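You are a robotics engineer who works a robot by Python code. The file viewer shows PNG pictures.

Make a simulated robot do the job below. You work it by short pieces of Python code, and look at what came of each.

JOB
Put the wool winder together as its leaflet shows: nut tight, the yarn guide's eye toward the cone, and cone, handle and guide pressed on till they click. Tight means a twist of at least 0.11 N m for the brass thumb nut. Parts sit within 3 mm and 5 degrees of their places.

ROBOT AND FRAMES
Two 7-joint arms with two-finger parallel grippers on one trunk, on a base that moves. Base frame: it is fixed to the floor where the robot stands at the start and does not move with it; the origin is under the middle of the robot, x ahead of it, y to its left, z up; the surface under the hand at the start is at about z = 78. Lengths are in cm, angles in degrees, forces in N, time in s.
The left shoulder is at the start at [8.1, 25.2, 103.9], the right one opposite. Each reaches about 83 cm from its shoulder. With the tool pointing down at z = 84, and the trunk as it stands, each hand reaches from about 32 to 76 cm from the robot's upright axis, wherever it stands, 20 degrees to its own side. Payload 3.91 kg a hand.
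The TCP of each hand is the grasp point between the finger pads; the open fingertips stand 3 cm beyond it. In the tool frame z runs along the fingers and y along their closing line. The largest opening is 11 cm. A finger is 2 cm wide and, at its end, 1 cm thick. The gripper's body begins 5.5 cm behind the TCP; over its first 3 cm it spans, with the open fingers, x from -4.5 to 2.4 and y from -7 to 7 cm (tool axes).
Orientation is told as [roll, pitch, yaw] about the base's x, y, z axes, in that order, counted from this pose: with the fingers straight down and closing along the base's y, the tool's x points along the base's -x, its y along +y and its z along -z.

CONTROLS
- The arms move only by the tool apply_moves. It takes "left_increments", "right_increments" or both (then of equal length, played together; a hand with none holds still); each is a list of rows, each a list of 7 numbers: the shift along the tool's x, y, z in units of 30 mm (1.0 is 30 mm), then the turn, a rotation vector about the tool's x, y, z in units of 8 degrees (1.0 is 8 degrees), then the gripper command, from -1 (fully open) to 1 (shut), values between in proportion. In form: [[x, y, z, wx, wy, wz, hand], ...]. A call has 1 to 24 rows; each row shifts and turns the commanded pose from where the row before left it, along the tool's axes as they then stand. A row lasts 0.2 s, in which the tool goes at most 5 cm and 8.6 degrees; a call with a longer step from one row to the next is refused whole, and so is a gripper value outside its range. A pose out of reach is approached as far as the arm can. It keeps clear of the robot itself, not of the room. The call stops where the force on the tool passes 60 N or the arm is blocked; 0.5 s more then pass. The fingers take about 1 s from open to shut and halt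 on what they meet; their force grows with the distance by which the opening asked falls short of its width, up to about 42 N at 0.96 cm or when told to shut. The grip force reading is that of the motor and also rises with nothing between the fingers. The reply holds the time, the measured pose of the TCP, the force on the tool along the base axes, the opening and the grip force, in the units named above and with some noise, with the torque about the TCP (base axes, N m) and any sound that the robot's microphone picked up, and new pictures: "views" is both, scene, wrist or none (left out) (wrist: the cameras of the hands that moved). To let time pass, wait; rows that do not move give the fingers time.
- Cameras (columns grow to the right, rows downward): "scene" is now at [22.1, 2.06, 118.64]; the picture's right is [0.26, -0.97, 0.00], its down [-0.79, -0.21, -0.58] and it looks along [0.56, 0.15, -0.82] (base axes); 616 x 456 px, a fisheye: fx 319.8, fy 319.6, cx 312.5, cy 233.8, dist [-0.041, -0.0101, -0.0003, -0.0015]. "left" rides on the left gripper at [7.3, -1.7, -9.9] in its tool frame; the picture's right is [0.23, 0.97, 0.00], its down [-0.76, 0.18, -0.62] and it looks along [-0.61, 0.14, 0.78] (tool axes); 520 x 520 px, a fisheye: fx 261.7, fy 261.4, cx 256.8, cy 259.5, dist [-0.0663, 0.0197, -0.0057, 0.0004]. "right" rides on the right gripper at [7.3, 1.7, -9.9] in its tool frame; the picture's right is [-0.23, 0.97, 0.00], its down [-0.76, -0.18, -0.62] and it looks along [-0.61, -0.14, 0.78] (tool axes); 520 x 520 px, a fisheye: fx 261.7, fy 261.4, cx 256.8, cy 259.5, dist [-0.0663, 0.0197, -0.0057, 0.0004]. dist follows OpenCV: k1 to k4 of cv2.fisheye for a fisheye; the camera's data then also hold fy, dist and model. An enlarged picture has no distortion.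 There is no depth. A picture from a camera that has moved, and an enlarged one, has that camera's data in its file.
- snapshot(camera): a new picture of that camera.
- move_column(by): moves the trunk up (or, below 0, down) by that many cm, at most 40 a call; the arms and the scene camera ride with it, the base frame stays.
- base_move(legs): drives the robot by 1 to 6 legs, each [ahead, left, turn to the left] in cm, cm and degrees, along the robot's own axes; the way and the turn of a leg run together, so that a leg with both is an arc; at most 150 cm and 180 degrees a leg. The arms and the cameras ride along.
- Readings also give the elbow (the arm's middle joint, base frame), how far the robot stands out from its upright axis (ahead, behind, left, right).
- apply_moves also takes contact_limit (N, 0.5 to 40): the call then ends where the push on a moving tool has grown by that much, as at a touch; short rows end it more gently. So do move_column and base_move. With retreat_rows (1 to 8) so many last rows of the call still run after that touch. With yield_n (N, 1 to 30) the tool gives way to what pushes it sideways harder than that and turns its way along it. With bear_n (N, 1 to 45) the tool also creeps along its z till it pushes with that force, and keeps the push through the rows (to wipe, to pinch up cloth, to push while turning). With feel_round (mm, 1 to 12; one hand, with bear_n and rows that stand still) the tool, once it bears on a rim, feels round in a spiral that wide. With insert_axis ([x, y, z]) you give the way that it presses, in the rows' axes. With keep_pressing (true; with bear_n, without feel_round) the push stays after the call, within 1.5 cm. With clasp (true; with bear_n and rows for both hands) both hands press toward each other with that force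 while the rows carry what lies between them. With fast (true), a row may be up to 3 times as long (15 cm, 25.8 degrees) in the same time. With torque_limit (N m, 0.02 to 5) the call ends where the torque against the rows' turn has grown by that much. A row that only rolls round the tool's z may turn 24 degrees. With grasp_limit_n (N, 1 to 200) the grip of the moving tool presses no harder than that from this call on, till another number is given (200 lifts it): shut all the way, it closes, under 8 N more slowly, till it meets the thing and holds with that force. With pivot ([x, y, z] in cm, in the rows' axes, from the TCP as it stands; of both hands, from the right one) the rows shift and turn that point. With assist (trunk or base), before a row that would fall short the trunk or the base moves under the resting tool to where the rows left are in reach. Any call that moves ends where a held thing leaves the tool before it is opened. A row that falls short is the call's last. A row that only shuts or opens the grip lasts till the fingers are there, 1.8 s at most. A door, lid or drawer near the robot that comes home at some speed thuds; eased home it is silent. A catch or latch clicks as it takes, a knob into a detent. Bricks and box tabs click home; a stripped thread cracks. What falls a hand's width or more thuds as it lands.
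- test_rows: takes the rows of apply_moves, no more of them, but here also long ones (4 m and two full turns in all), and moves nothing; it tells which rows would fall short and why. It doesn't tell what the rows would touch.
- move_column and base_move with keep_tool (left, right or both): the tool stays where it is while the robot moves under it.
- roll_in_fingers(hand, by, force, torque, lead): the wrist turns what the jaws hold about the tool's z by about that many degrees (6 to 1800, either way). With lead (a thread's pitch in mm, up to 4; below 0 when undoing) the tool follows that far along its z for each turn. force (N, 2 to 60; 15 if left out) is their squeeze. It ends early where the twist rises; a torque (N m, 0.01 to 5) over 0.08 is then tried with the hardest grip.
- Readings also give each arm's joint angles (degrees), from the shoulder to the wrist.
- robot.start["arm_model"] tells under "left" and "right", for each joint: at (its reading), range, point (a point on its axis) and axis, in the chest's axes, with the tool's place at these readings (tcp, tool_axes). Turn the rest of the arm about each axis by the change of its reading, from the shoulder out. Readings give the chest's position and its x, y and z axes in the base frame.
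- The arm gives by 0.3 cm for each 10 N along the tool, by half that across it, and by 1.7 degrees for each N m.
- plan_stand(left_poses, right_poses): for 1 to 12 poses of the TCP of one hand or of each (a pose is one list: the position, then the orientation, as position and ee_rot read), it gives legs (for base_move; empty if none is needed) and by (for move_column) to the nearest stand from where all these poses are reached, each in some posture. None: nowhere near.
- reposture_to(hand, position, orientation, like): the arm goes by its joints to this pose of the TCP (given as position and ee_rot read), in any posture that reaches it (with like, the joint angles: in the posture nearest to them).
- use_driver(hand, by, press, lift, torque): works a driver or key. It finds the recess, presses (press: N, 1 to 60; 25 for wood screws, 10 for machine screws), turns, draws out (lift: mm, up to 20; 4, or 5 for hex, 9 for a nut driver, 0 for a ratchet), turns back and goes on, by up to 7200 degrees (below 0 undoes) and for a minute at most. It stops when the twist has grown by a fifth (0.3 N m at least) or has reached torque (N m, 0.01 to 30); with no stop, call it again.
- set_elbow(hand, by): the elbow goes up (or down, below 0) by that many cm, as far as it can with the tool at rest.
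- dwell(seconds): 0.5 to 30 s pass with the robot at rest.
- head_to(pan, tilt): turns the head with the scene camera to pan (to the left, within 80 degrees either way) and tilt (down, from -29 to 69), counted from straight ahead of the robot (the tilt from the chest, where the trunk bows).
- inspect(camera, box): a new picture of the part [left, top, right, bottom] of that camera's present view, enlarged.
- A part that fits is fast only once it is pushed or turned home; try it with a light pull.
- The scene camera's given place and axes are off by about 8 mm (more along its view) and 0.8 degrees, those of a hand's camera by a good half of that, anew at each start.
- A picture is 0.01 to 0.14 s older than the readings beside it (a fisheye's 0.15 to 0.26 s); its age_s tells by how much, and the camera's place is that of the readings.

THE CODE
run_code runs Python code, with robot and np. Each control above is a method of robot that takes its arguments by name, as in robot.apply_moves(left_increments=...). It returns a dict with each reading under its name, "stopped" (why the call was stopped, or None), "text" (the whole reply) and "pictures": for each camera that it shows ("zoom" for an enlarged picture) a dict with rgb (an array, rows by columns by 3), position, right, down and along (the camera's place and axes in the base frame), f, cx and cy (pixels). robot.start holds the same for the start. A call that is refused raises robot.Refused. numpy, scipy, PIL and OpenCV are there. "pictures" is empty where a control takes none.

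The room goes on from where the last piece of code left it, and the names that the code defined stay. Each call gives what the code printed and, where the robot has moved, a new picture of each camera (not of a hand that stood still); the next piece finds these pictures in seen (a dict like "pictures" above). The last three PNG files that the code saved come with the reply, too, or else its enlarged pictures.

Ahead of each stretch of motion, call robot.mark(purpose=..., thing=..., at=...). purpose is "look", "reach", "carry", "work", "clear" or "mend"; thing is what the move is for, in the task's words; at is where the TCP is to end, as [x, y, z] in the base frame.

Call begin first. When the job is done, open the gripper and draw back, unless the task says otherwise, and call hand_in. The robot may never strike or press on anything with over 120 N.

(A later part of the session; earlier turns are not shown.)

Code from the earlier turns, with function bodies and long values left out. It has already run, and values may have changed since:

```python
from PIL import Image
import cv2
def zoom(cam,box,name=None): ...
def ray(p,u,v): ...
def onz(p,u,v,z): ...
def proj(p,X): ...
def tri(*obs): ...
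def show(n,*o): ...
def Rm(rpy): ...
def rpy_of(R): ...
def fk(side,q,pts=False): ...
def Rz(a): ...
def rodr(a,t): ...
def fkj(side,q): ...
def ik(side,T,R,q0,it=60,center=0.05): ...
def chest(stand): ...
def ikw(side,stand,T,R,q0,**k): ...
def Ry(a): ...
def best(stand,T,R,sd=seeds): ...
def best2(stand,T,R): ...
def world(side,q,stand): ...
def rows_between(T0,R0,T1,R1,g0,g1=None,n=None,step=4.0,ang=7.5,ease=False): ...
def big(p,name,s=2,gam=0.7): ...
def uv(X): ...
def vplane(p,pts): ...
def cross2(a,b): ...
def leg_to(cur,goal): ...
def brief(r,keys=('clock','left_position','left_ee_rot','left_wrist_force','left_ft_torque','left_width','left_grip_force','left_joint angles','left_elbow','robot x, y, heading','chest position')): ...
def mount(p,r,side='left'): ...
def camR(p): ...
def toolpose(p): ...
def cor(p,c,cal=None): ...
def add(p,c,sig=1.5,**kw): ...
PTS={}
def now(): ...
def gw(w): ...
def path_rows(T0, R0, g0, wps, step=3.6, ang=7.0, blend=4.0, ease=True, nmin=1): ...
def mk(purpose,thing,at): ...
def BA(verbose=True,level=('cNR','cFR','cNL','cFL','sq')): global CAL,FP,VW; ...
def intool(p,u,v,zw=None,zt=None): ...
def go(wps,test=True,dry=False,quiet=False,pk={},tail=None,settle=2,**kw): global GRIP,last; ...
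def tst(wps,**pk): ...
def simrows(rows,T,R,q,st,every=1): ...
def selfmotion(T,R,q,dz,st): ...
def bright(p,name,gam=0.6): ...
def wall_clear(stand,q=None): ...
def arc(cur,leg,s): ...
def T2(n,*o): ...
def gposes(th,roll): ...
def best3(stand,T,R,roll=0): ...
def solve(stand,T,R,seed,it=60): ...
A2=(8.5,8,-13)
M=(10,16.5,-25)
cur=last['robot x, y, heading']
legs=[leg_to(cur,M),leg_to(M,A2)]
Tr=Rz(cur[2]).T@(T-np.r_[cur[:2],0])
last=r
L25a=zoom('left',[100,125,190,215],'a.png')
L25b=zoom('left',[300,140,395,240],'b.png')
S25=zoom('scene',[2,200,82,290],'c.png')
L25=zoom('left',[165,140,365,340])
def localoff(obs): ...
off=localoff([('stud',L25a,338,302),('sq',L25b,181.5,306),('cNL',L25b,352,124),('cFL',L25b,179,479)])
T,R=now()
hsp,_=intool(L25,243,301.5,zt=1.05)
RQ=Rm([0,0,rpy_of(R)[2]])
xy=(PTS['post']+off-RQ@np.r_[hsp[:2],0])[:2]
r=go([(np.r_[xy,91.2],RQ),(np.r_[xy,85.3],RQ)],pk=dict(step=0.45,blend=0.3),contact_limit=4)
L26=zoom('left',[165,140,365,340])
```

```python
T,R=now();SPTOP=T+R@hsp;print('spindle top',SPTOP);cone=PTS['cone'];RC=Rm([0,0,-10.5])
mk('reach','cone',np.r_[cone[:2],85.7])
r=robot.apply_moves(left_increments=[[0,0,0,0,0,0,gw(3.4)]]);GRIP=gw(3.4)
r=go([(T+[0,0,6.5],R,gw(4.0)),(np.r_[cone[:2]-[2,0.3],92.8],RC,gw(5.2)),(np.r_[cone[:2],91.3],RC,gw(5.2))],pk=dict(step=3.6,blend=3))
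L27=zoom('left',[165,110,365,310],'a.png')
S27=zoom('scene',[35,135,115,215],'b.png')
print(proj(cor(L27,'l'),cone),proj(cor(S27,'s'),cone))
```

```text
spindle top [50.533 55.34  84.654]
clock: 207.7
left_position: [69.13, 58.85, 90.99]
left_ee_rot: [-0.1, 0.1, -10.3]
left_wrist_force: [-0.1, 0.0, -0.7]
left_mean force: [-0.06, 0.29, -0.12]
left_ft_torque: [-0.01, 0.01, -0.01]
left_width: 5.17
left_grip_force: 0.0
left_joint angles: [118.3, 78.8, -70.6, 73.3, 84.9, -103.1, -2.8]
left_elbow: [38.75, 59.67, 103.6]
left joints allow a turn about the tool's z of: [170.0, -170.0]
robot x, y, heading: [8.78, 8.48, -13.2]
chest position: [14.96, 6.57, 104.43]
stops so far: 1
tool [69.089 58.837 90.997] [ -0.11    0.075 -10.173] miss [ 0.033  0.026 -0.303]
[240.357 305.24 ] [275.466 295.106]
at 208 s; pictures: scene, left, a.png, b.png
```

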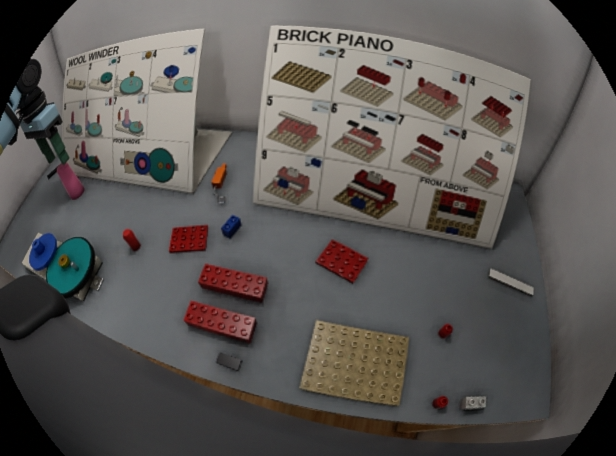

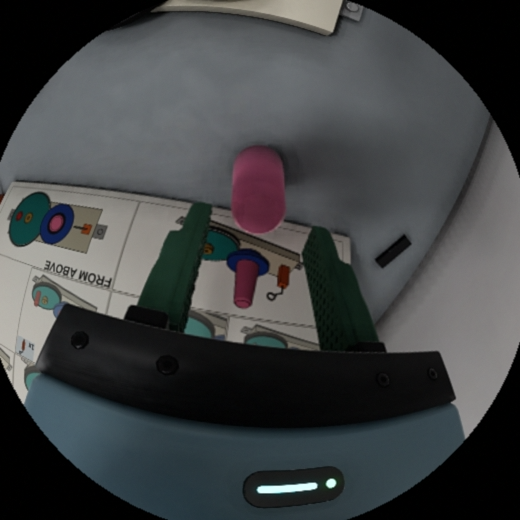

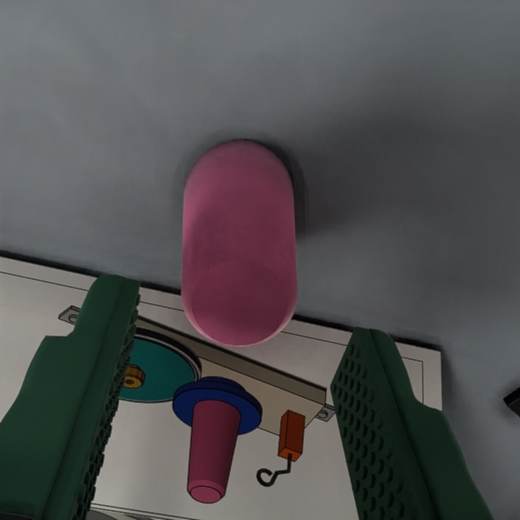

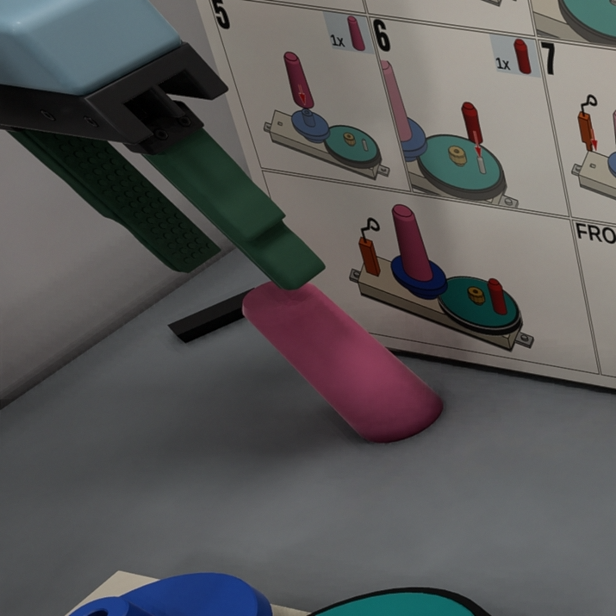

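```python
def circ(p,pts,zz):
    P=np.array([onz(p,u,v,zz) for u,v in pts]);A_=np.c_[2*P[:,:2],np.ones(len(P))];s=np.linalg.lstsq(A_,(P[:,:2]**2).sum(1),rcond=None)[0]
    return s[:2],round(float(np.sqrt(s[2]+s[0]**2+s[1]**2)),2)
L27z=zoom('left',[205,135,315,245])
im=L27z['rgb'].astype(float);g=im[...,0]-0.5*(im[...,1]+im[...,2])
m=(g>18).astype(np.uint8);n,lab,stt,_=cv2.connectedComponentsWithStats(m);m=(lab==1+np.argmax(stt[1:,4])).astype(np.uint8)
cn=max(cv2.findContours(m,cv2.RETR_EXTERNAL,cv2.CHAIN_APPROX_NONE)[0],key=len)[:,0,:].astype(float)
y0,y1=cn[:,1].min(),cn[:,1].max();pc=cor(L27z,'l')
print('foot',circ(pc,cn[cn[:,1]<y0+65],77.95))
for zz in (86.0,86.2,86.37): print('top',zz,circ(pc,cn[cn[:,1]>y1-35],zz))
v=np.clip((im-im.mean((0,1)))*2.2+128,0,255).astype(np.uint8);Image.fromarray(v).save('a.png')
print(cone)
```

```text
foot (array([69.006, 58.778]), 2.1)
top 86.0 (array([69.053, 58.775]), 1.58)
top 86.2 (array([68.946, 58.767]), 1.56)
top 86.37 (array([68.855, 58.761]), 1.54)
[69.056 58.811 86.366]
at 208 s; pictures: a.png
```

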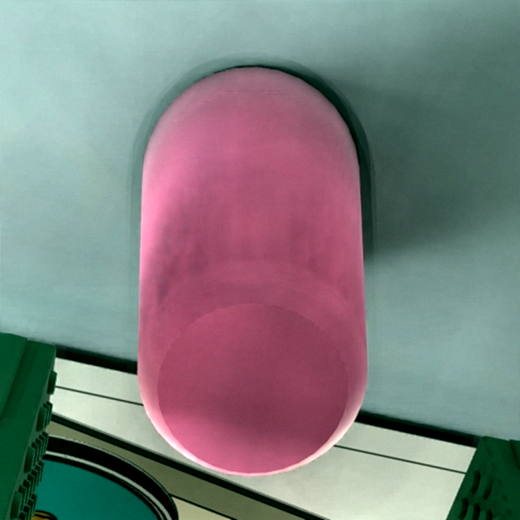

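```python
cxy=np.array([69.01,58.78]);tg=np.r_[cxy,85.4]
r=go([(tg+[0,0,3],RC,gw(5.0)),(tg,RC,gw(4.7))],pk=dict(step=2.0,blend=1),tail=[gw(4.7),1.0],settle=2)
L28=zoom('left',[165,140,365,340],'a.png')
S28=zoom('scene',[35,135,115,215],'b.png')
```

```text
clock: 209.7
left_position: [69.18, 58.62, 85.43]
left_ee_rot: [0.0, -0.3, -10.7]
left_wrist_force: [-0.3, -0.2, -1.2]
left_mean force: [0.17, 0.22, 0.15]
left_ft_torque: [-0.01, 0.03, -0.02]
left_width: 3.49
left_grip_force: 42.2
left_joint angles: [111.1, 80.3, -72.3, 75.6, 86.6, -94.1, -2.2]
left_elbow: [38.18, 60.26, 102.39]
left joints allow a turn about the tool's z of: [170.0, -170.0]
robot x, y, heading: [8.78, 8.48, -13.2]
chest position: [14.96, 6.57, 104.43]
stops so far: 1
tool [69.014 58.728 85.507] [  0.03   -0.202 -10.667] miss [ 0.004 -0.052  0.107]
at 210 s; pictures: scene, left, a.png, b.png
```

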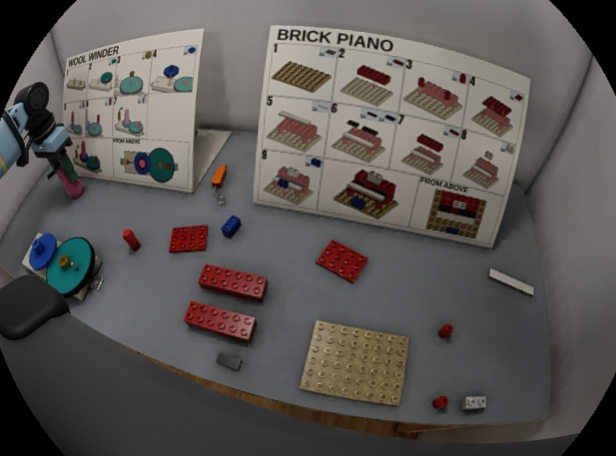

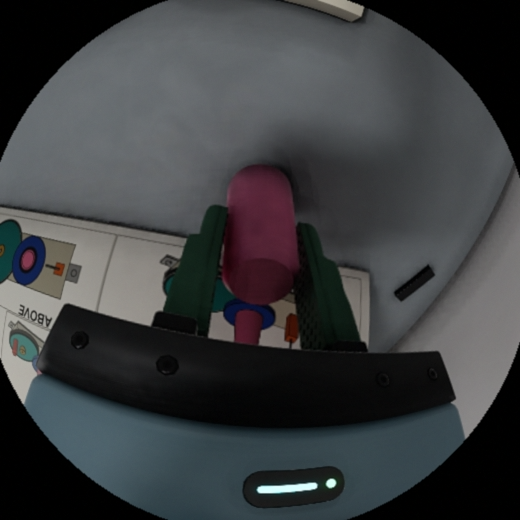

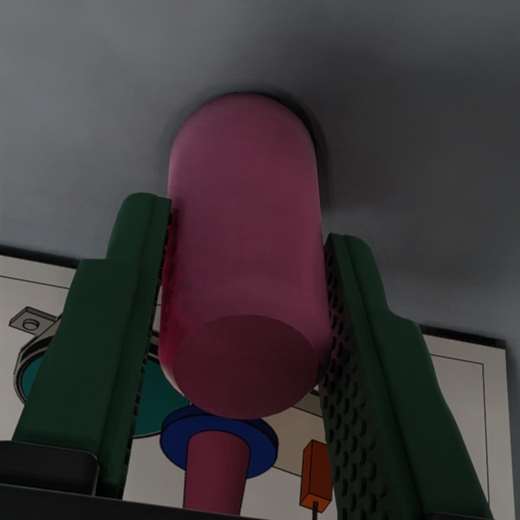

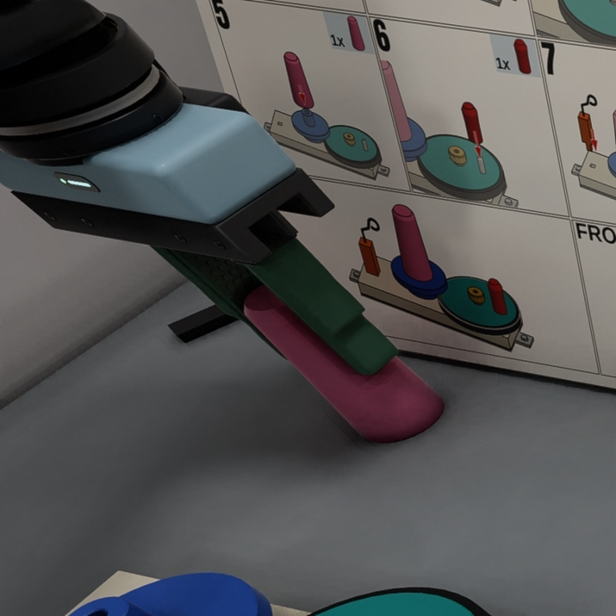

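```python
T,R=now();T28,R28=T.copy(),R.copy();hb=R.T@(np.r_[cxy,77.87]-T);ax=R.T@[0,0,1];print(hb,ax)
mk('carry','cone',np.r_[SPTOP[:2],89.9])
RC2=R.copy();tg=np.r_[(SPTOP-RC2@hb)[:2],93.6]
r=go([(T+[-0.8,0,8.7],R),(tg+[1,0,0.7],RC2),(tg,RC2)],pk=dict(step=3.4,blend=3))
L29=zoom('left',[165,140,365,340],'a.png')
S29=zoom('scene',[2,195,82,285],'b.png')
L29b=zoom('left',[95,105,375,235],'c.png')
```

```text
[0.04  0.046 7.637] [-0.004  0.001 -1.   ]
clock: 212.2
left_position: [50.8, 55.01, 93.77]
left_ee_rot: [0.0, -0.3, -10.6]
left_wrist_force: [0.8, -0.3, -0.7]
left_mean force: [-0.38, 0.21, -0.34]
left_ft_torque: [-0.05, -0.03, -0.04]
left_width: 3.49
left_grip_force: 42.4
left_joint angles: [125.2, 108.5, -73.5, 117.6, 97.9, -105.6, 13.0]
left_elbow: [22.31, 64.47, 103.9]
left joints allow a turn about the tool's z of: [180.0, -160.0]
robot x, y, heading: [8.78, 8.48, -13.2]
chest position: [15.03, 6.56, 104.37]
stops so far: 1
tool [50.649 55.039 93.58 ] [  0.032  -0.231 -10.655] miss [ 0.112 -0.249 -0.02 ]
at 212 s; pictures: scene, left, a.png, b.png, c.png
```

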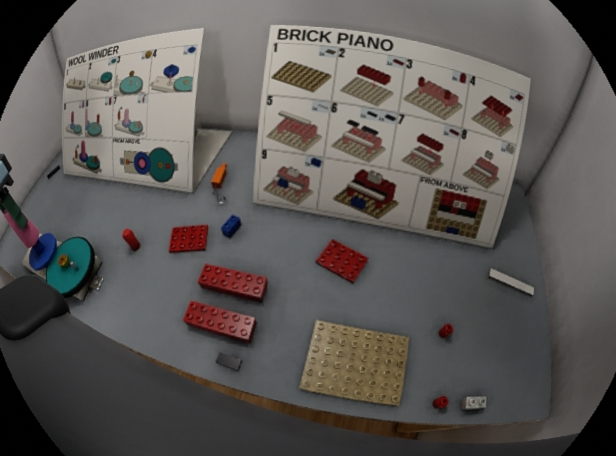

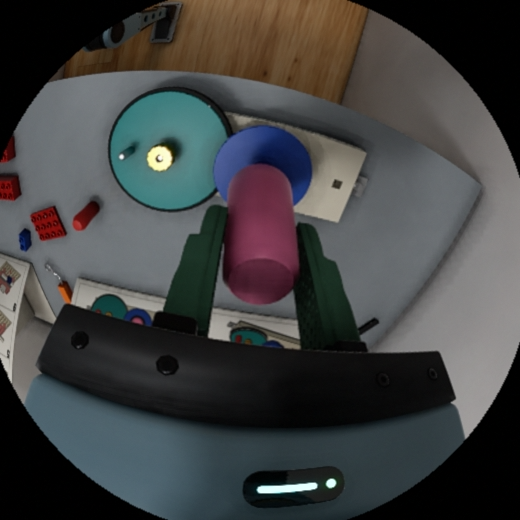

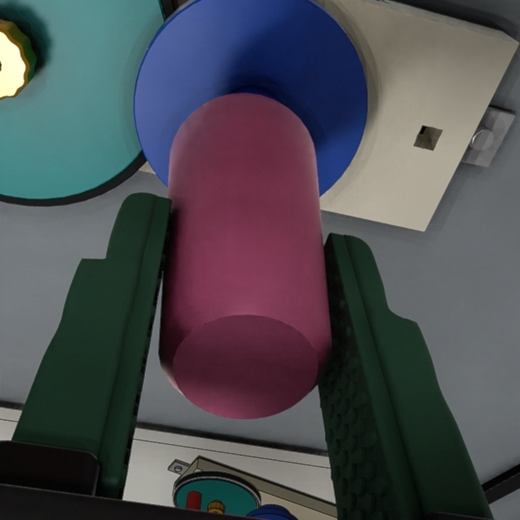

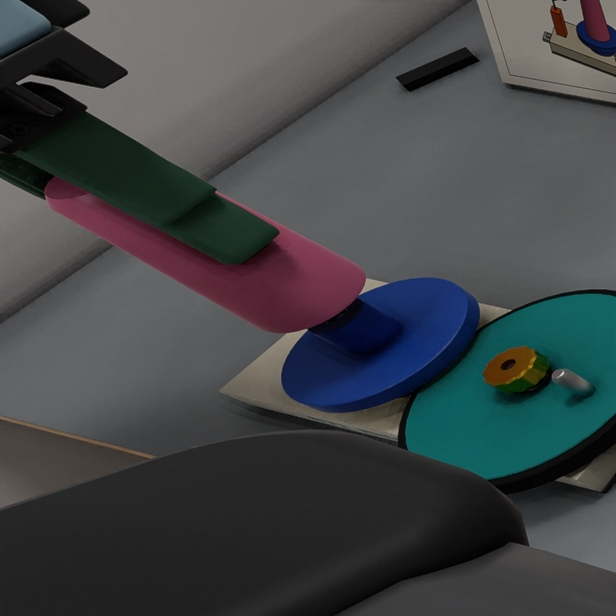

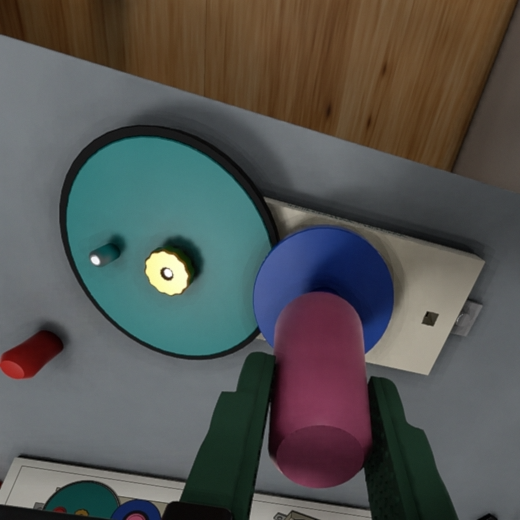

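```python
Lz=zoom('left',[205,115,320,230],'a.png');im=Lz['rgb'].astype(float);pc=cor(Lz,'l');T,R=now()
def contour(mask):
    m=mask.astype(np.uint8);n,lab,stt,_=cv2.connectedComponentsWithStats(m);m=(lab==1+np.argmax(stt[1:,4])).astype(np.uint8)
    return max(cv2.findContours(m,cv2.RETR_EXTERNAL,cv2.CHAIN_APPROX_NONE)[0],key=len)[:,0,:].astype(float)
cp=contour(im[...,0]-0.5*(im[...,1]+im[...,2])>18);y0=cp[:,1].min()
foot=circ(pc,cp[cp[:,1]<y0+70],T[2]-7.637+0.08);print('foot',foot,(T+R@hb))
cb=contour(im[...,2]-0.5*(im[...,0]+im[...,1])>28)
pinkd=np.array([np.min(np.linalg.norm(cp-q,axis=1)) for q in cb]);sel=cb[pinkd>25]
ym=(cb[:,1].min()+cb[:,1].max())/2
for zz in (81.7,82.0,82.3): print(zz,circ(pc,sel,zz))
print(SPTOP,localoff([('sq',L29,428,138),('cFL',L29,425,231),('cNL',L29,518,42)]))
```

```text
foot (array([50.591, 55.094]), 2.1) [50.649 55.09  85.944]
81.7 (array([50.671, 55.393]), 4.11)
82.0 (array([50.563, 55.38 ]), 4.05)
82.3 (array([50.454, 55.367]), 3.99)
local offsets [[-0.07, -0.04], [-0.12, -0.03], [-0.08, -0.1]]
[50.533 55.34  84.654] [-0.089 -0.058  0.   ]
at 212 s; pictures: a.png
```

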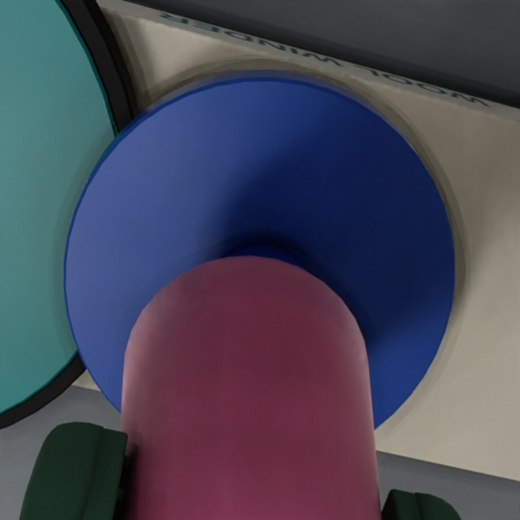

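```python
T,R=now();d=np.array([-0.13,0.23,0])
r=go([(T+d+[0,0,-0.7],R),(np.r_[(T+d)[:2],89.6],R)],pk=dict(step=0.45,blend=0.3),contact_limit=5)
S30=zoom('scene',[2,195,82,285],'b.png')
L30=zoom('left',[165,120,365,320],'a.png')
```

```text
clock: 214.9
left_position: [50.7, 55.4, 90.15]
left_ee_rot: [-0.3, -0.4, -10.8]
left_wrist_force: [1.1, -3.1, 0.8]
left_ft_torque: [-0.2, -0.05, 0.0]
left_width: 3.49
left_grip_force: 42.2
left_joint angles: [122.4, 110.6, -78.0, 118.6, 95.7, -98.5, 11.4]
left_elbow: [21.31, 63.85, 104.17]
left joints allow a turn about the tool's z of: [180.0, -160.0]
robot x, y, heading: [8.78, 8.48, -13.2]
chest position: [15.02, 6.53, 104.37]
heard: snap
stops so far: 1
stopped in row 11 (left hand): the force on the tool changed by as much as was asked; the commanded pose now lies on the row's line, as far along as the tool got
tool [50.674 55.389 90.229] [ -0.243  -0.434 -10.63 ] miss [0.156 0.12  0.629]
at 215 s; pictures: scene, left, b.png, a.png
```

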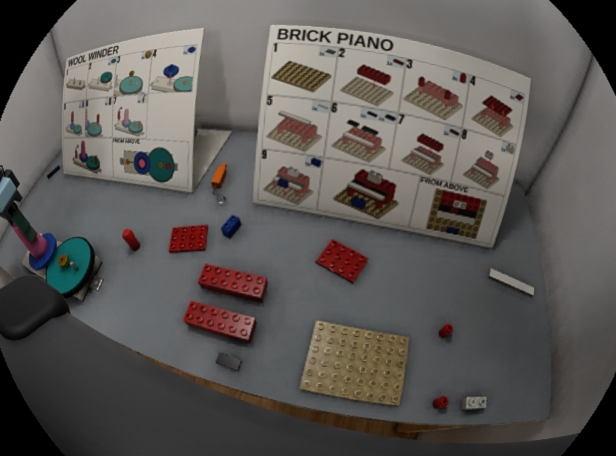

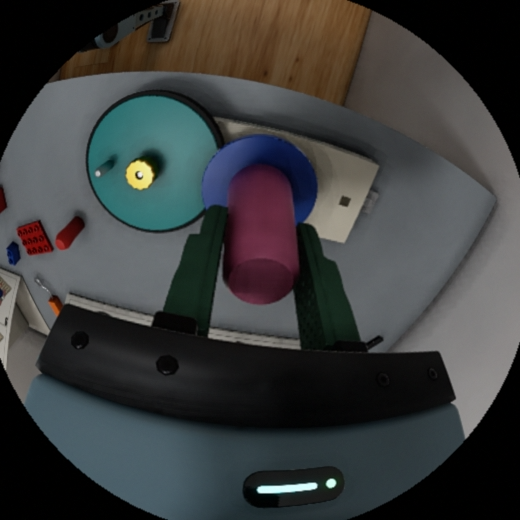

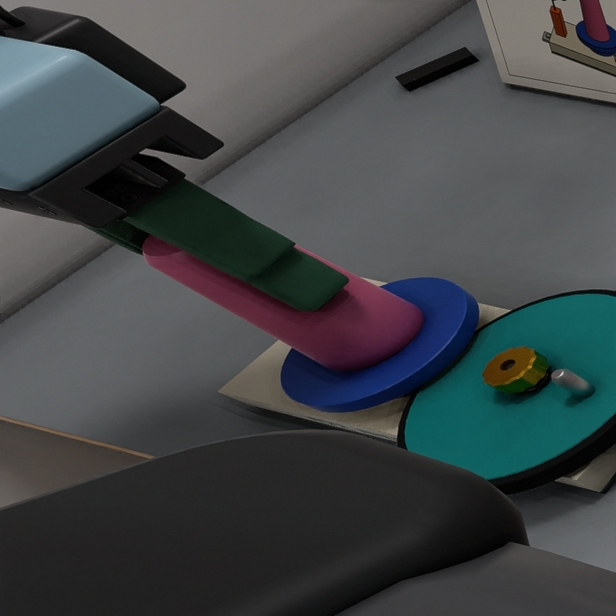

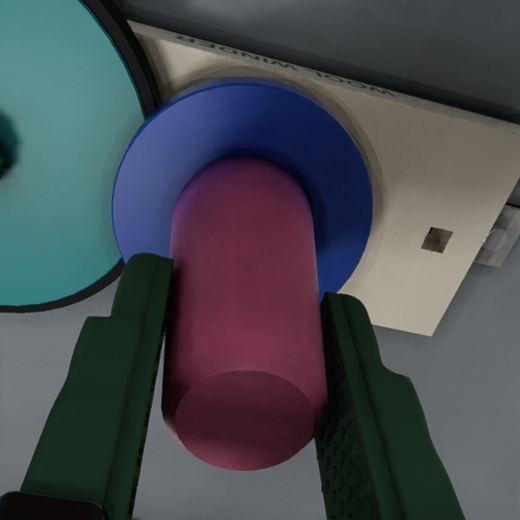

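```python
T,R=now();mk('work','cone',T-[0,0,0.1])
rows=[[0.02/3,-0.03/3,0.1/3,0,0,0,1]]*2+[[0,0,0.1/3,0,0,0,1]]*6
r=robot.apply_moves(left_increments=rows,contact_limit=14);last=r;brief(r);T1,R1_=now();print(T1,T1-T)
S31=zoom('scene',[17,225,72,280],'b.png')
L31=zoom('left',[165,120,365,320],'a.png')
```

```text
clock: 216.8
left_position: [50.68, 55.41, 90.16]
left_ee_rot: [-0.1, -0.8, -10.7]
left_wrist_force: [1.2, -2.2, 0.7]
left_ft_torque: [-0.15, -0.02, 0.02]
left_width: 3.49
left_grip_force: 42.2
left_joint angles: [122.1, 110.9, -77.8, 118.8, 95.7, -98.1, 11.3]
left_elbow: [21.12, 63.87, 104.3]
left joints allow a turn about the tool's z of: [180.0, -160.0]
robot x, y, heading: [8.78, 8.48, -13.2]
chest position: [15.02, 6.53, 104.37]
stops so far: 1
stopped in row 7 (left hand): the force on the tool changed by as much as was asked; the commanded pose now lies on the row's line, as far along as the tool got
[50.548 55.468 90.268] [-0.126  0.079  0.04 ]
at 217 s; pictures: scene, b.png, a.png
```

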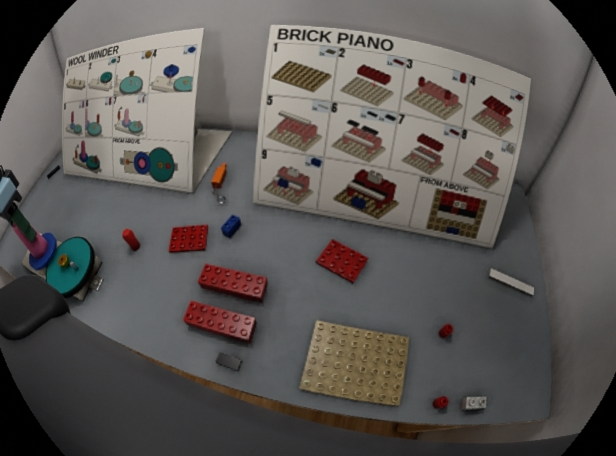

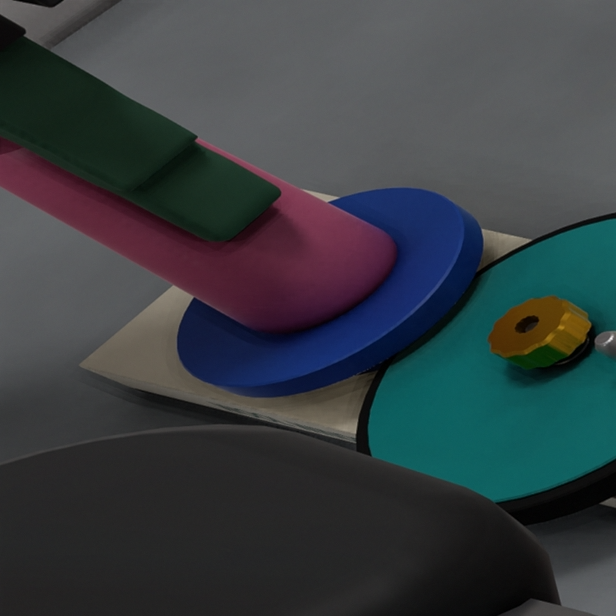

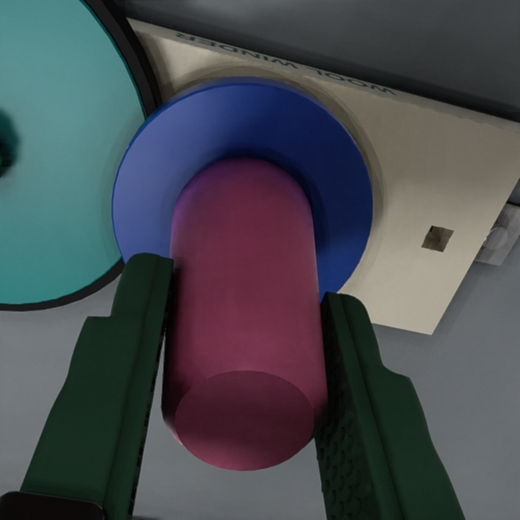

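```python
T,R=now();hd=PTS['handle'];RH=Rm([0,0,45])
mk('reach','handle',np.r_[hd[:2],82.2])
r=robot.apply_moves(left_increments=[[0,0,0,0,0,0,gw(4.8)]]);GRIP=gw(4.8)
r=go([(T+[0.3,0,5.2],R,gw(4.8)),(np.array([54.5,44,95.0]),Rm([0,0,15]),gw(4.3)),(np.r_[hd[:2],89.5],RH,gw(3.8)),(np.r_[hd[:2],86.6],RH,gw(3.8))],pk=dict(step=3.4,ang=7.5,blend=1.6))
L32=zoom('left',[195,130,335,270],'a.png')
S32=zoom('scene',[95,195,165,265],'b.png')
L32b=zoom('left',[370,190,490,310],'c.png')
print(proj(cor(L32,'l'),hd),proj(cor(S32,'s'),hd))
for n in ('stud','crank2','tab'): print(n,proj(cor(L32b,'l'),PTS[n]))
```

```text
clock: 220.2
left_position: [55.85, 34.96, 86.69]
left_ee_rot: [0.0, -0.2, 45.0]
left_wrist_force: [-0.1, -0.2, 0.3]
left_mean force: [0.16, -0.37, -0.2]
left_ft_torque: [-0.01, 0.03, -0.01]
left_width: 3.86
left_grip_force: 0.1
left_joint angles: [111.9, 80.2, -74.4, 127.6, 90.9, -94.6, 105.8]
left_elbow: [38.32, 59.88, 103.23]
left joints allow a turn about the tool's z of: [270.0, -60.0]
robot x, y, heading: [8.78, 8.48, -13.2]
chest position: [14.9, 6.57, 105.15]
stops so far: 1
tool [55.726 34.893 86.68 ] [ 0.161 -0.279 45.076] miss [-0.08  -0.205  0.08 ]
[237.993 348.075] [333.744 339.782]
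stud [100.82  382.279]
crank2 [113.393 326.377]
tab [ 42.37  172.059]
at 220 s; pictures: scene, left, a.png, b.png, c.png
```

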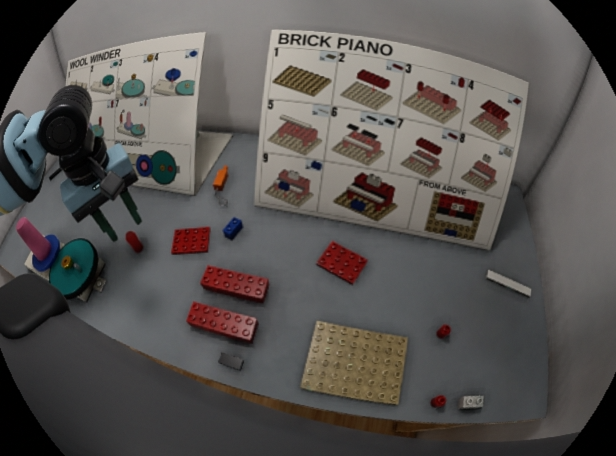

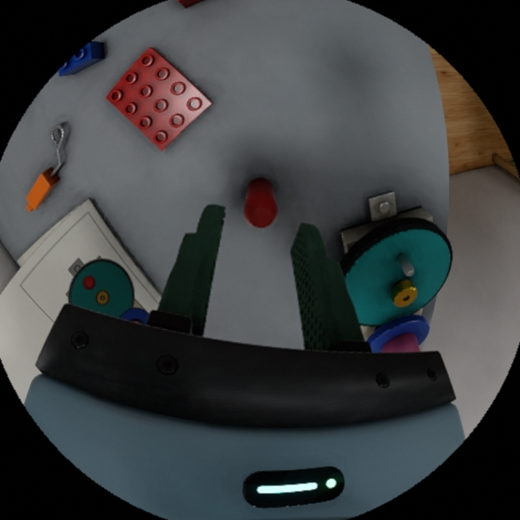

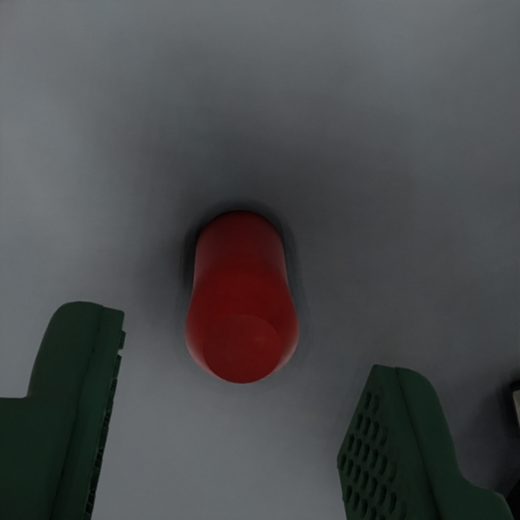

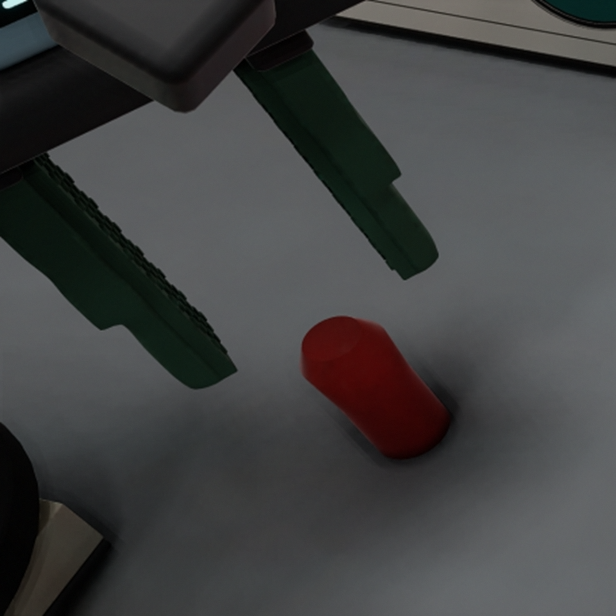

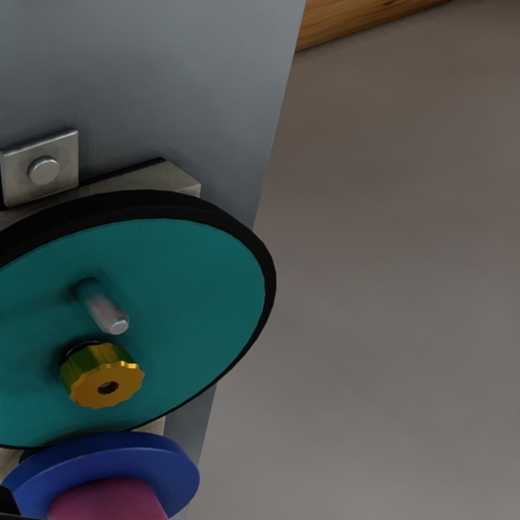

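```python
L32g=zoom('left',[15,115,105,220]);bright(L32g,'c.png',0.8)
add(L32,'l',handle=(241,348));add(S32,'s',handle=(332,340));add(L32b,'l',crank2=(119,327),tab=(44,171));BA(verbose=['handle','crank2','stud'])
_,Xh=intool(L32,241,348,zw=PTS['handle'][2]);tg=np.r_[Xh[:2],82.3];print(Xh)
r=go([(tg+[0,0,2.2],RH,gw(3.5)),(tg,RH,gw(3.1))],pk=dict(step=1.6,blend=1),tail=[gw(3.1),1.0],settle=2)
L33=zoom('left',[195,165,335,305]);bright(L33,'a.png',0.7)
S33=zoom('scene',[95,195,165,265]);bright(S33,'b.png',0.7)
```

```text
cost 65.8 516
{'s': array([ 0.131, -0.044, -0.553,  0.41 ,  0.439, -0.743]), 'l': array([-0.208, -0.71 ,  1.182, -0.132,  0.175, -0.098]), 'r': array([-0.098, -0.298,  0.132,  0.685, -0.066,  0.266])} [0.944 0.065 3.058] l in tool [-0.225 -0.161  1.367]
sd l [0.023 0.075 0.104 0.078 0.065 0.063] fp [0.017 0.02  0.118]
handle [55.78 35.1  81.98]; crank2 [48.35 43.69 83.27]; stud [48.98 46.98 82.64]
big [('wpin', 'r', 2.5), ('stud', 'l', -3.0)]
fing [-0.663 -0.185 -0.887 -0.588  0.578 -0.163 -0.24  -0.397  0.304  0.37
 -0.114 -0.316  0.354  0.243 -0.446 -0.031  0.528  0.363 -0.165 -0.294
 -0.48   0.614]
views [0.045 0.046 0.028 0.031 0.044 0.02 ]
[55.756 35.11  81.98 ]
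clock: 222.3
left_position: [55.64, 35.25, 82.17]
left_ee_rot: [-0.2, 0.2, 45.1]
left_wrist_force: [-0.3, -0.5, -1.2]
left_mean force: [0.16, 0.16, 0.45]
left_ft_torque: [0.01, -0.02, -0.03]
left_width: 1.9
left_grip_force: 42.2
left_joint angles: [106.2, 80.9, -77.1, 127.4, 85.4, -88.1, 105.0]
left_elbow: [37.93, 60.42, 102.48]
left joints allow a turn about the tool's z of: [270.0, -60.0]
robot x, y, heading: [8.78, 8.48, -13.2]
chest position: [14.9, 6.57, 105.15]
stops so far: 1
tool [55.714 35.133 82.021] [-0.199  0.261 45.076] miss [-0.042  0.023 -0.279]
at 222 s; pictures: scene, left, c.png, a.png, b.png
```

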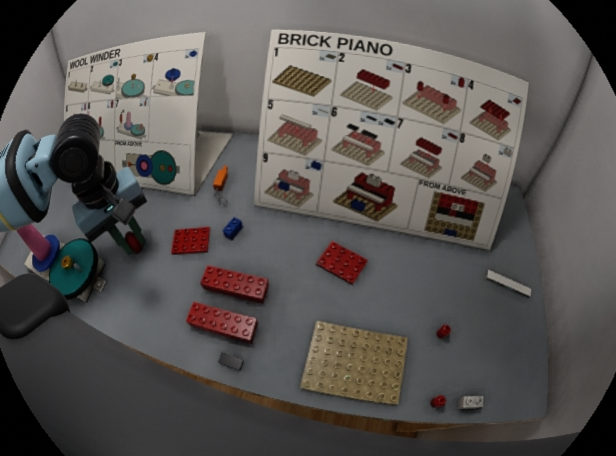

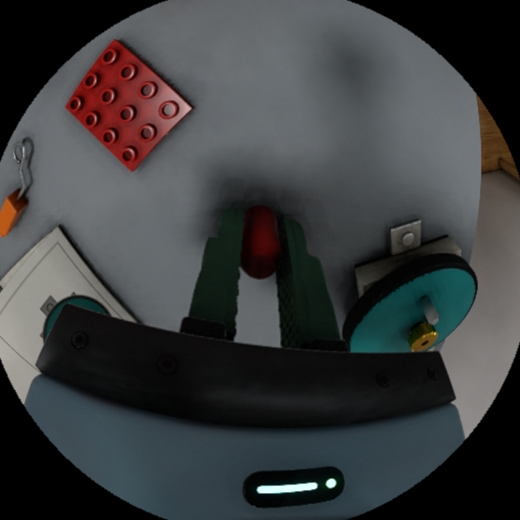

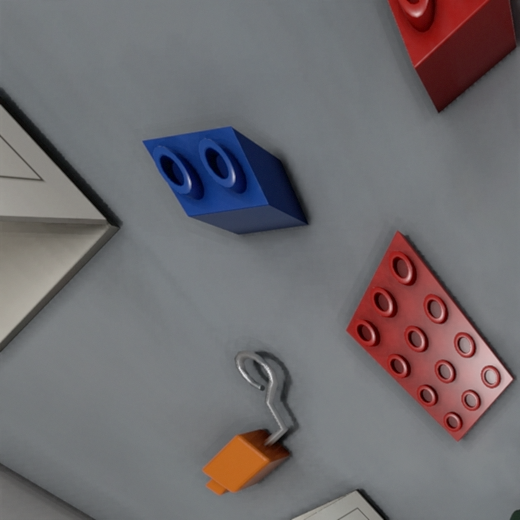

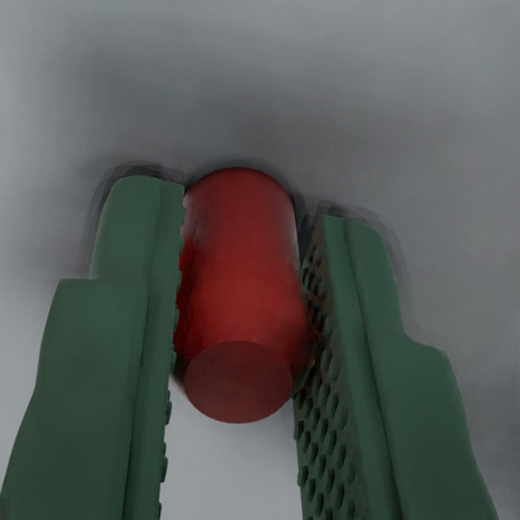

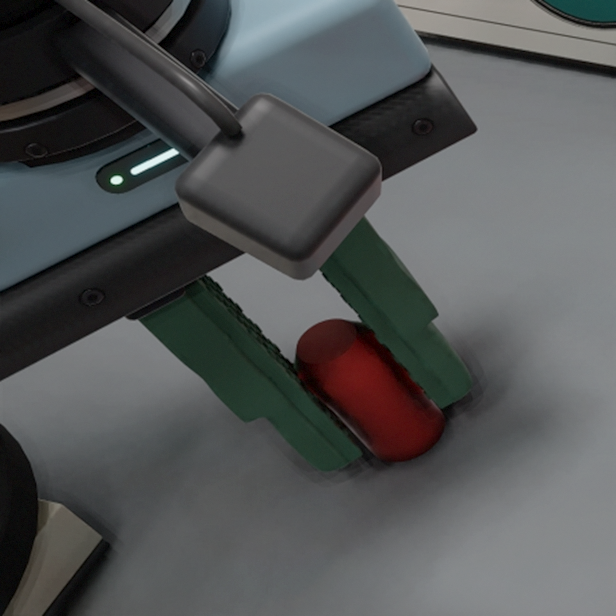

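```python
T,R=now();ht,_=intool(L33,238,381.5,zw=PTS['handle'][2])
im=L33['rgb'].astype(float);cr=contour(im[...,0]-0.5*(im[...,1]+im[...,2])>14);y0=cr[:,1].min()
c,rad=circ(cor(L33,'l'),cr[cr[:,1]<y0+24],77.95);hf=R.T@(np.r_[c,77.87]-T);print(ht,hf,rad)
ck=PTS['crank2'];tg=np.r_[ck[:2],90.1]
mk('carry','handle',np.r_[ck[:2],85.4])
r=go([(T+[0,0,8.3],RH),(tg+[0.6,-0.6,0.4],RH),(tg,RH)],pk=dict(step=3.0,blend=3))
L34=zoom('left',[195,150,335,290]);bright(L34,'a.png',0.7)
S34=zoom('scene',[30,215,110,295],'b.png')
print(proj(cor(L34,'l'),ck),proj(cor(S34,'s'),ck))
```

```text
[ 0.009 -0.037  0.042] [ 0.022 -0.01   4.151] 0.92
clock: 224.4
left_position: [48.37, 43.82, 90.51]
left_ee_rot: [-0.1, 0.3, 44.9]
left_wrist_force: [1.1, 0.6, -0.2]
left_mean force: [-0.2, 0.33, -0.34]
left_ft_torque: [-0.03, -0.01, 0.0]
left_width: 1.88
left_grip_force: 42.3
left_joint angles: [117.6, 103.8, -72.4, 136.1, 99.7, -96.9, 91.8]
left_elbow: [25.31, 63.86, 105.49]
left joints allow a turn about the tool's z of: [260.0, -80.0]
robot x, y, heading: [8.78, 8.48, -13.2]
chest position: [14.85, 6.56, 104.86]
stops so far: 1
tool [48.265 43.778 90.447] [-0.197  0.216 44.929] miss [-0.083  0.087  0.347]
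[230.39  198.197] [392.07  329.481]
at 224 s; pictures: scene, left, a.png, b.png
```

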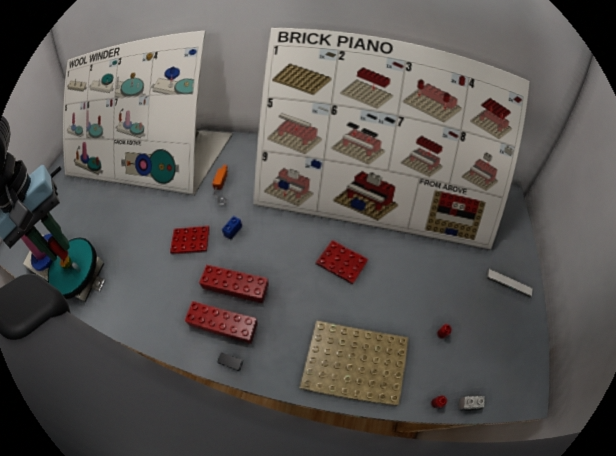

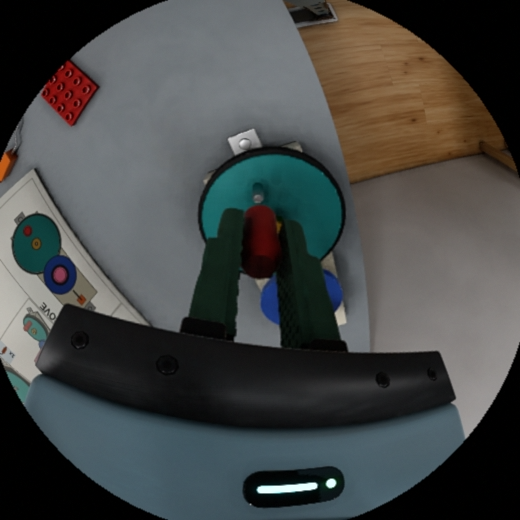

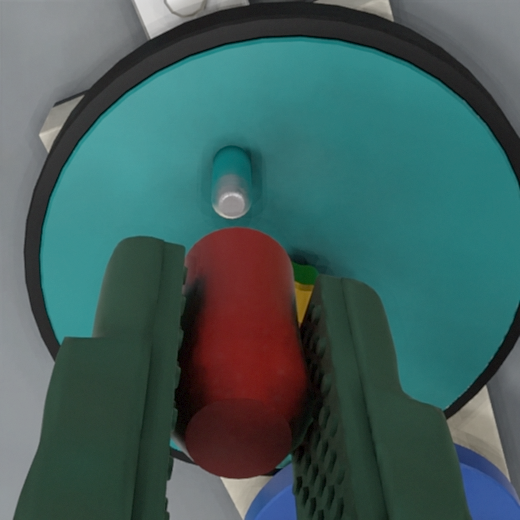

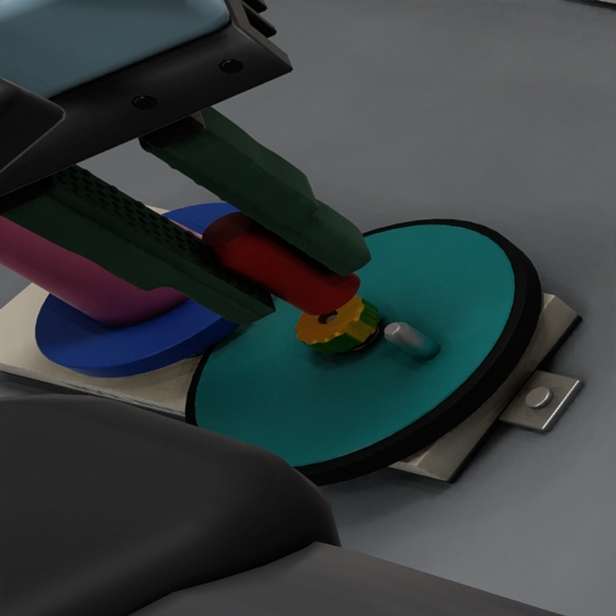

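```python
T,R=now();_,Xp=intool(L34,232,204,zw=PTS['crank2'][2]);RH2=Rm([0,0,rpy_of(R)[2]])
Xp=0.7*Xp+0.3*PTS['crank2'];xy=(Xp-RH2@np.r_[hf[:2],0])[:2];print(Xp,xy-T[:2])
r=go([(np.r_[xy,88.6],RH2),(np.r_[xy,85.0],RH2)],pk=dict(step=0.45,blend=0.3),contact_limit=5)
L35=zoom('left',[195,150,335,290]);bright(L35,'a.png',0.7)
S35=zoom('scene',[30,215,110,295],'b.png')
```

```text
[48.373 43.774 83.267] [0.117 0.018]
clock: 226.7
left_position: [48.64, 43.78, 87.63]
left_ee_rot: [0.2, -0.1, 44.5]
left_wrist_force: [-0.5, 0.2, 0.7]
left_ft_torque: [-0.02, -0.02, 0.01]
left_width: 1.88
left_grip_force: 42.2
left_joint angles: [114.1, 103.9, -75.5, 136.5, 95.2, -92.0, 91.1]
left_elbow: [25.23, 64.06, 105.37]
left joints allow a turn about the tool's z of: [260.0, -80.0]
robot x, y, heading: [8.78, 8.48, -13.2]
chest position: [14.83, 6.55, 104.86]
stops so far: 1
stopped in row 9 (left hand): the force on the tool changed by as much as was asked; the commanded pose now lies on the row's line, as far along as the tool got
tool [48.47  43.714 87.619] [ 0.229 -0.094 44.579] miss [ 0.088 -0.082  2.619]
at 227 s; pictures: scene, left, a.png, b.png
```

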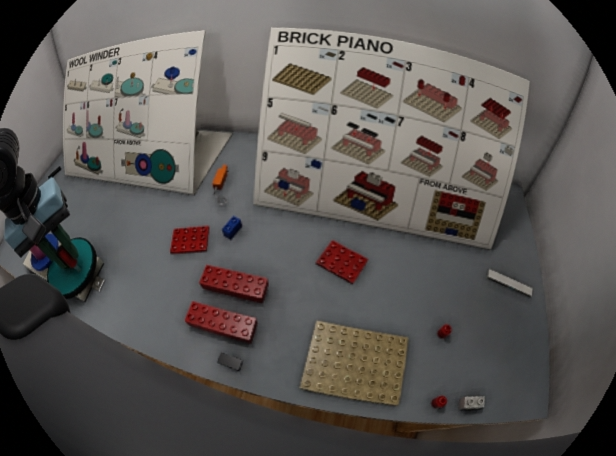

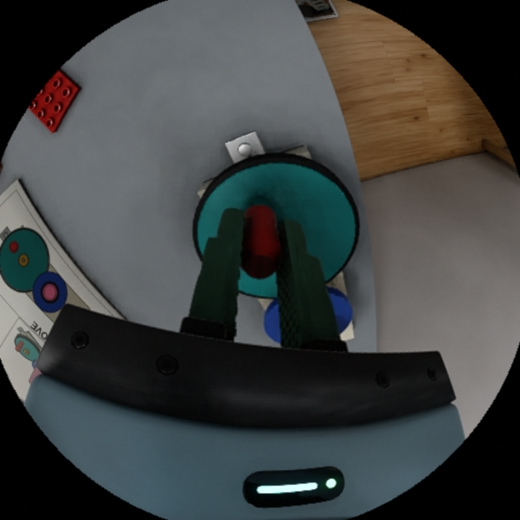

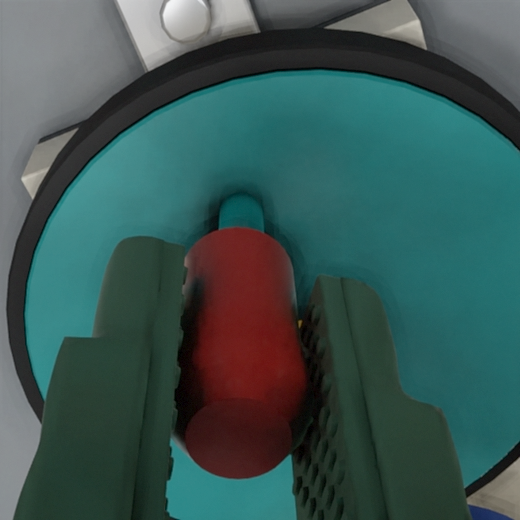

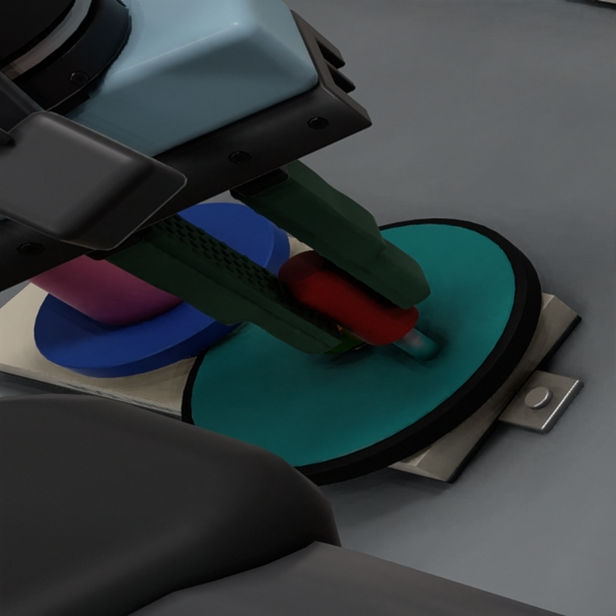

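```python
T,R=now()
Lz=zoom('left',[235,180,285,230]);bright(Lz,'a.png',0.7)
Sz=zoom('scene',[62,250,90,278]);bright(Sz,'b.png',0.7)
def draw(p,c,items,name):
    im=np.ascontiguousarray((255*(p['rgb']/255.)**0.7).astype(np.uint8));pc=cor(p,c)
    for X,rad,col in items:
        for a in np.linspace(0,2*np.pi,36,endpoint=False):
            u,v=proj(pc,np.array(X)+rad*np.array([np.cos(a),np.sin(a),0]));cv2.circle(im,(int(round(u)),int(round(v))),1,col,-1)
    Image.fromarray(im).save(name)
foot=T+R@hf;print('foot',foot)
it=[(foot+[0,0,0.05],0.92,(255,255,0)),(np.r_[Xp[:2],81.28],0.37,(255,255,255))]
draw(Lz,'l',it,'a.png');draw(Sz,'s',it,'b.png')
```

```text
foot [48.455 43.709 83.468]
at 227 s; pictures: a.png, b.png
```

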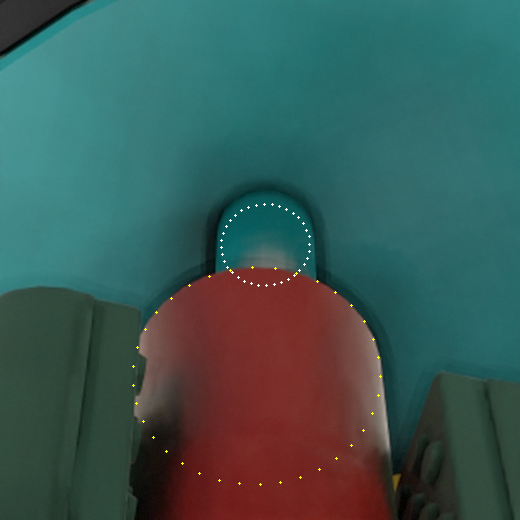

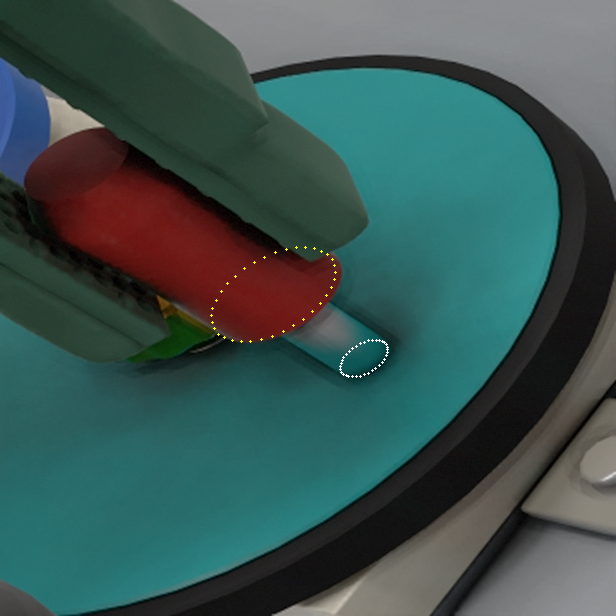

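```python
T,R=now();d=np.array([-0.14,0.03,0])
mk('work','handle',np.r_[T[:2]+d[:2],85.4])
r=go([(T+d+[0,0,-0.05],R),(np.r_[(T+d)[:2],85.0],R)],pk=dict(step=0.25,blend=0.02,ease=False),contact_limit=8)
L36=zoom('left',[195,150,335,290]);bright(L36,'a.png',0.7)
S36=zoom('scene',[45,235,105,295],'b.png')
```

```text
clock: 227.9
left_position: [48.42, 43.87, 87.55]
left_ee_rot: [0.0, -0.3, 44.7]
left_wrist_force: [-0.2, 0.1, 0.4]
left_ft_torque: [0.01, 0.0, 0.02]
left_width: 1.88
left_grip_force: 41.8
left_joint angles: [113.8, 104.3, -75.4, 137.0, 95.0, -91.6, 91.3]
left_elbow: [25.14, 63.76, 105.61]
left joints allow a turn about the tool's z of: [260.0, -80.0]
robot x, y, heading: [8.78, 8.48, -13.2]
chest position: [14.84, 6.55, 104.86]
stops so far: 1
stopped in row 3 (left hand): the force on the tool changed by as much as was asked; the commanded pose now lies on the row's line, as far along as the tool got
tool [48.356 43.786 87.446] [-0.07  -0.297 44.63 ] miss [0.025 0.041 2.446]
at 228 s; pictures: scene, a.png, b.png
```

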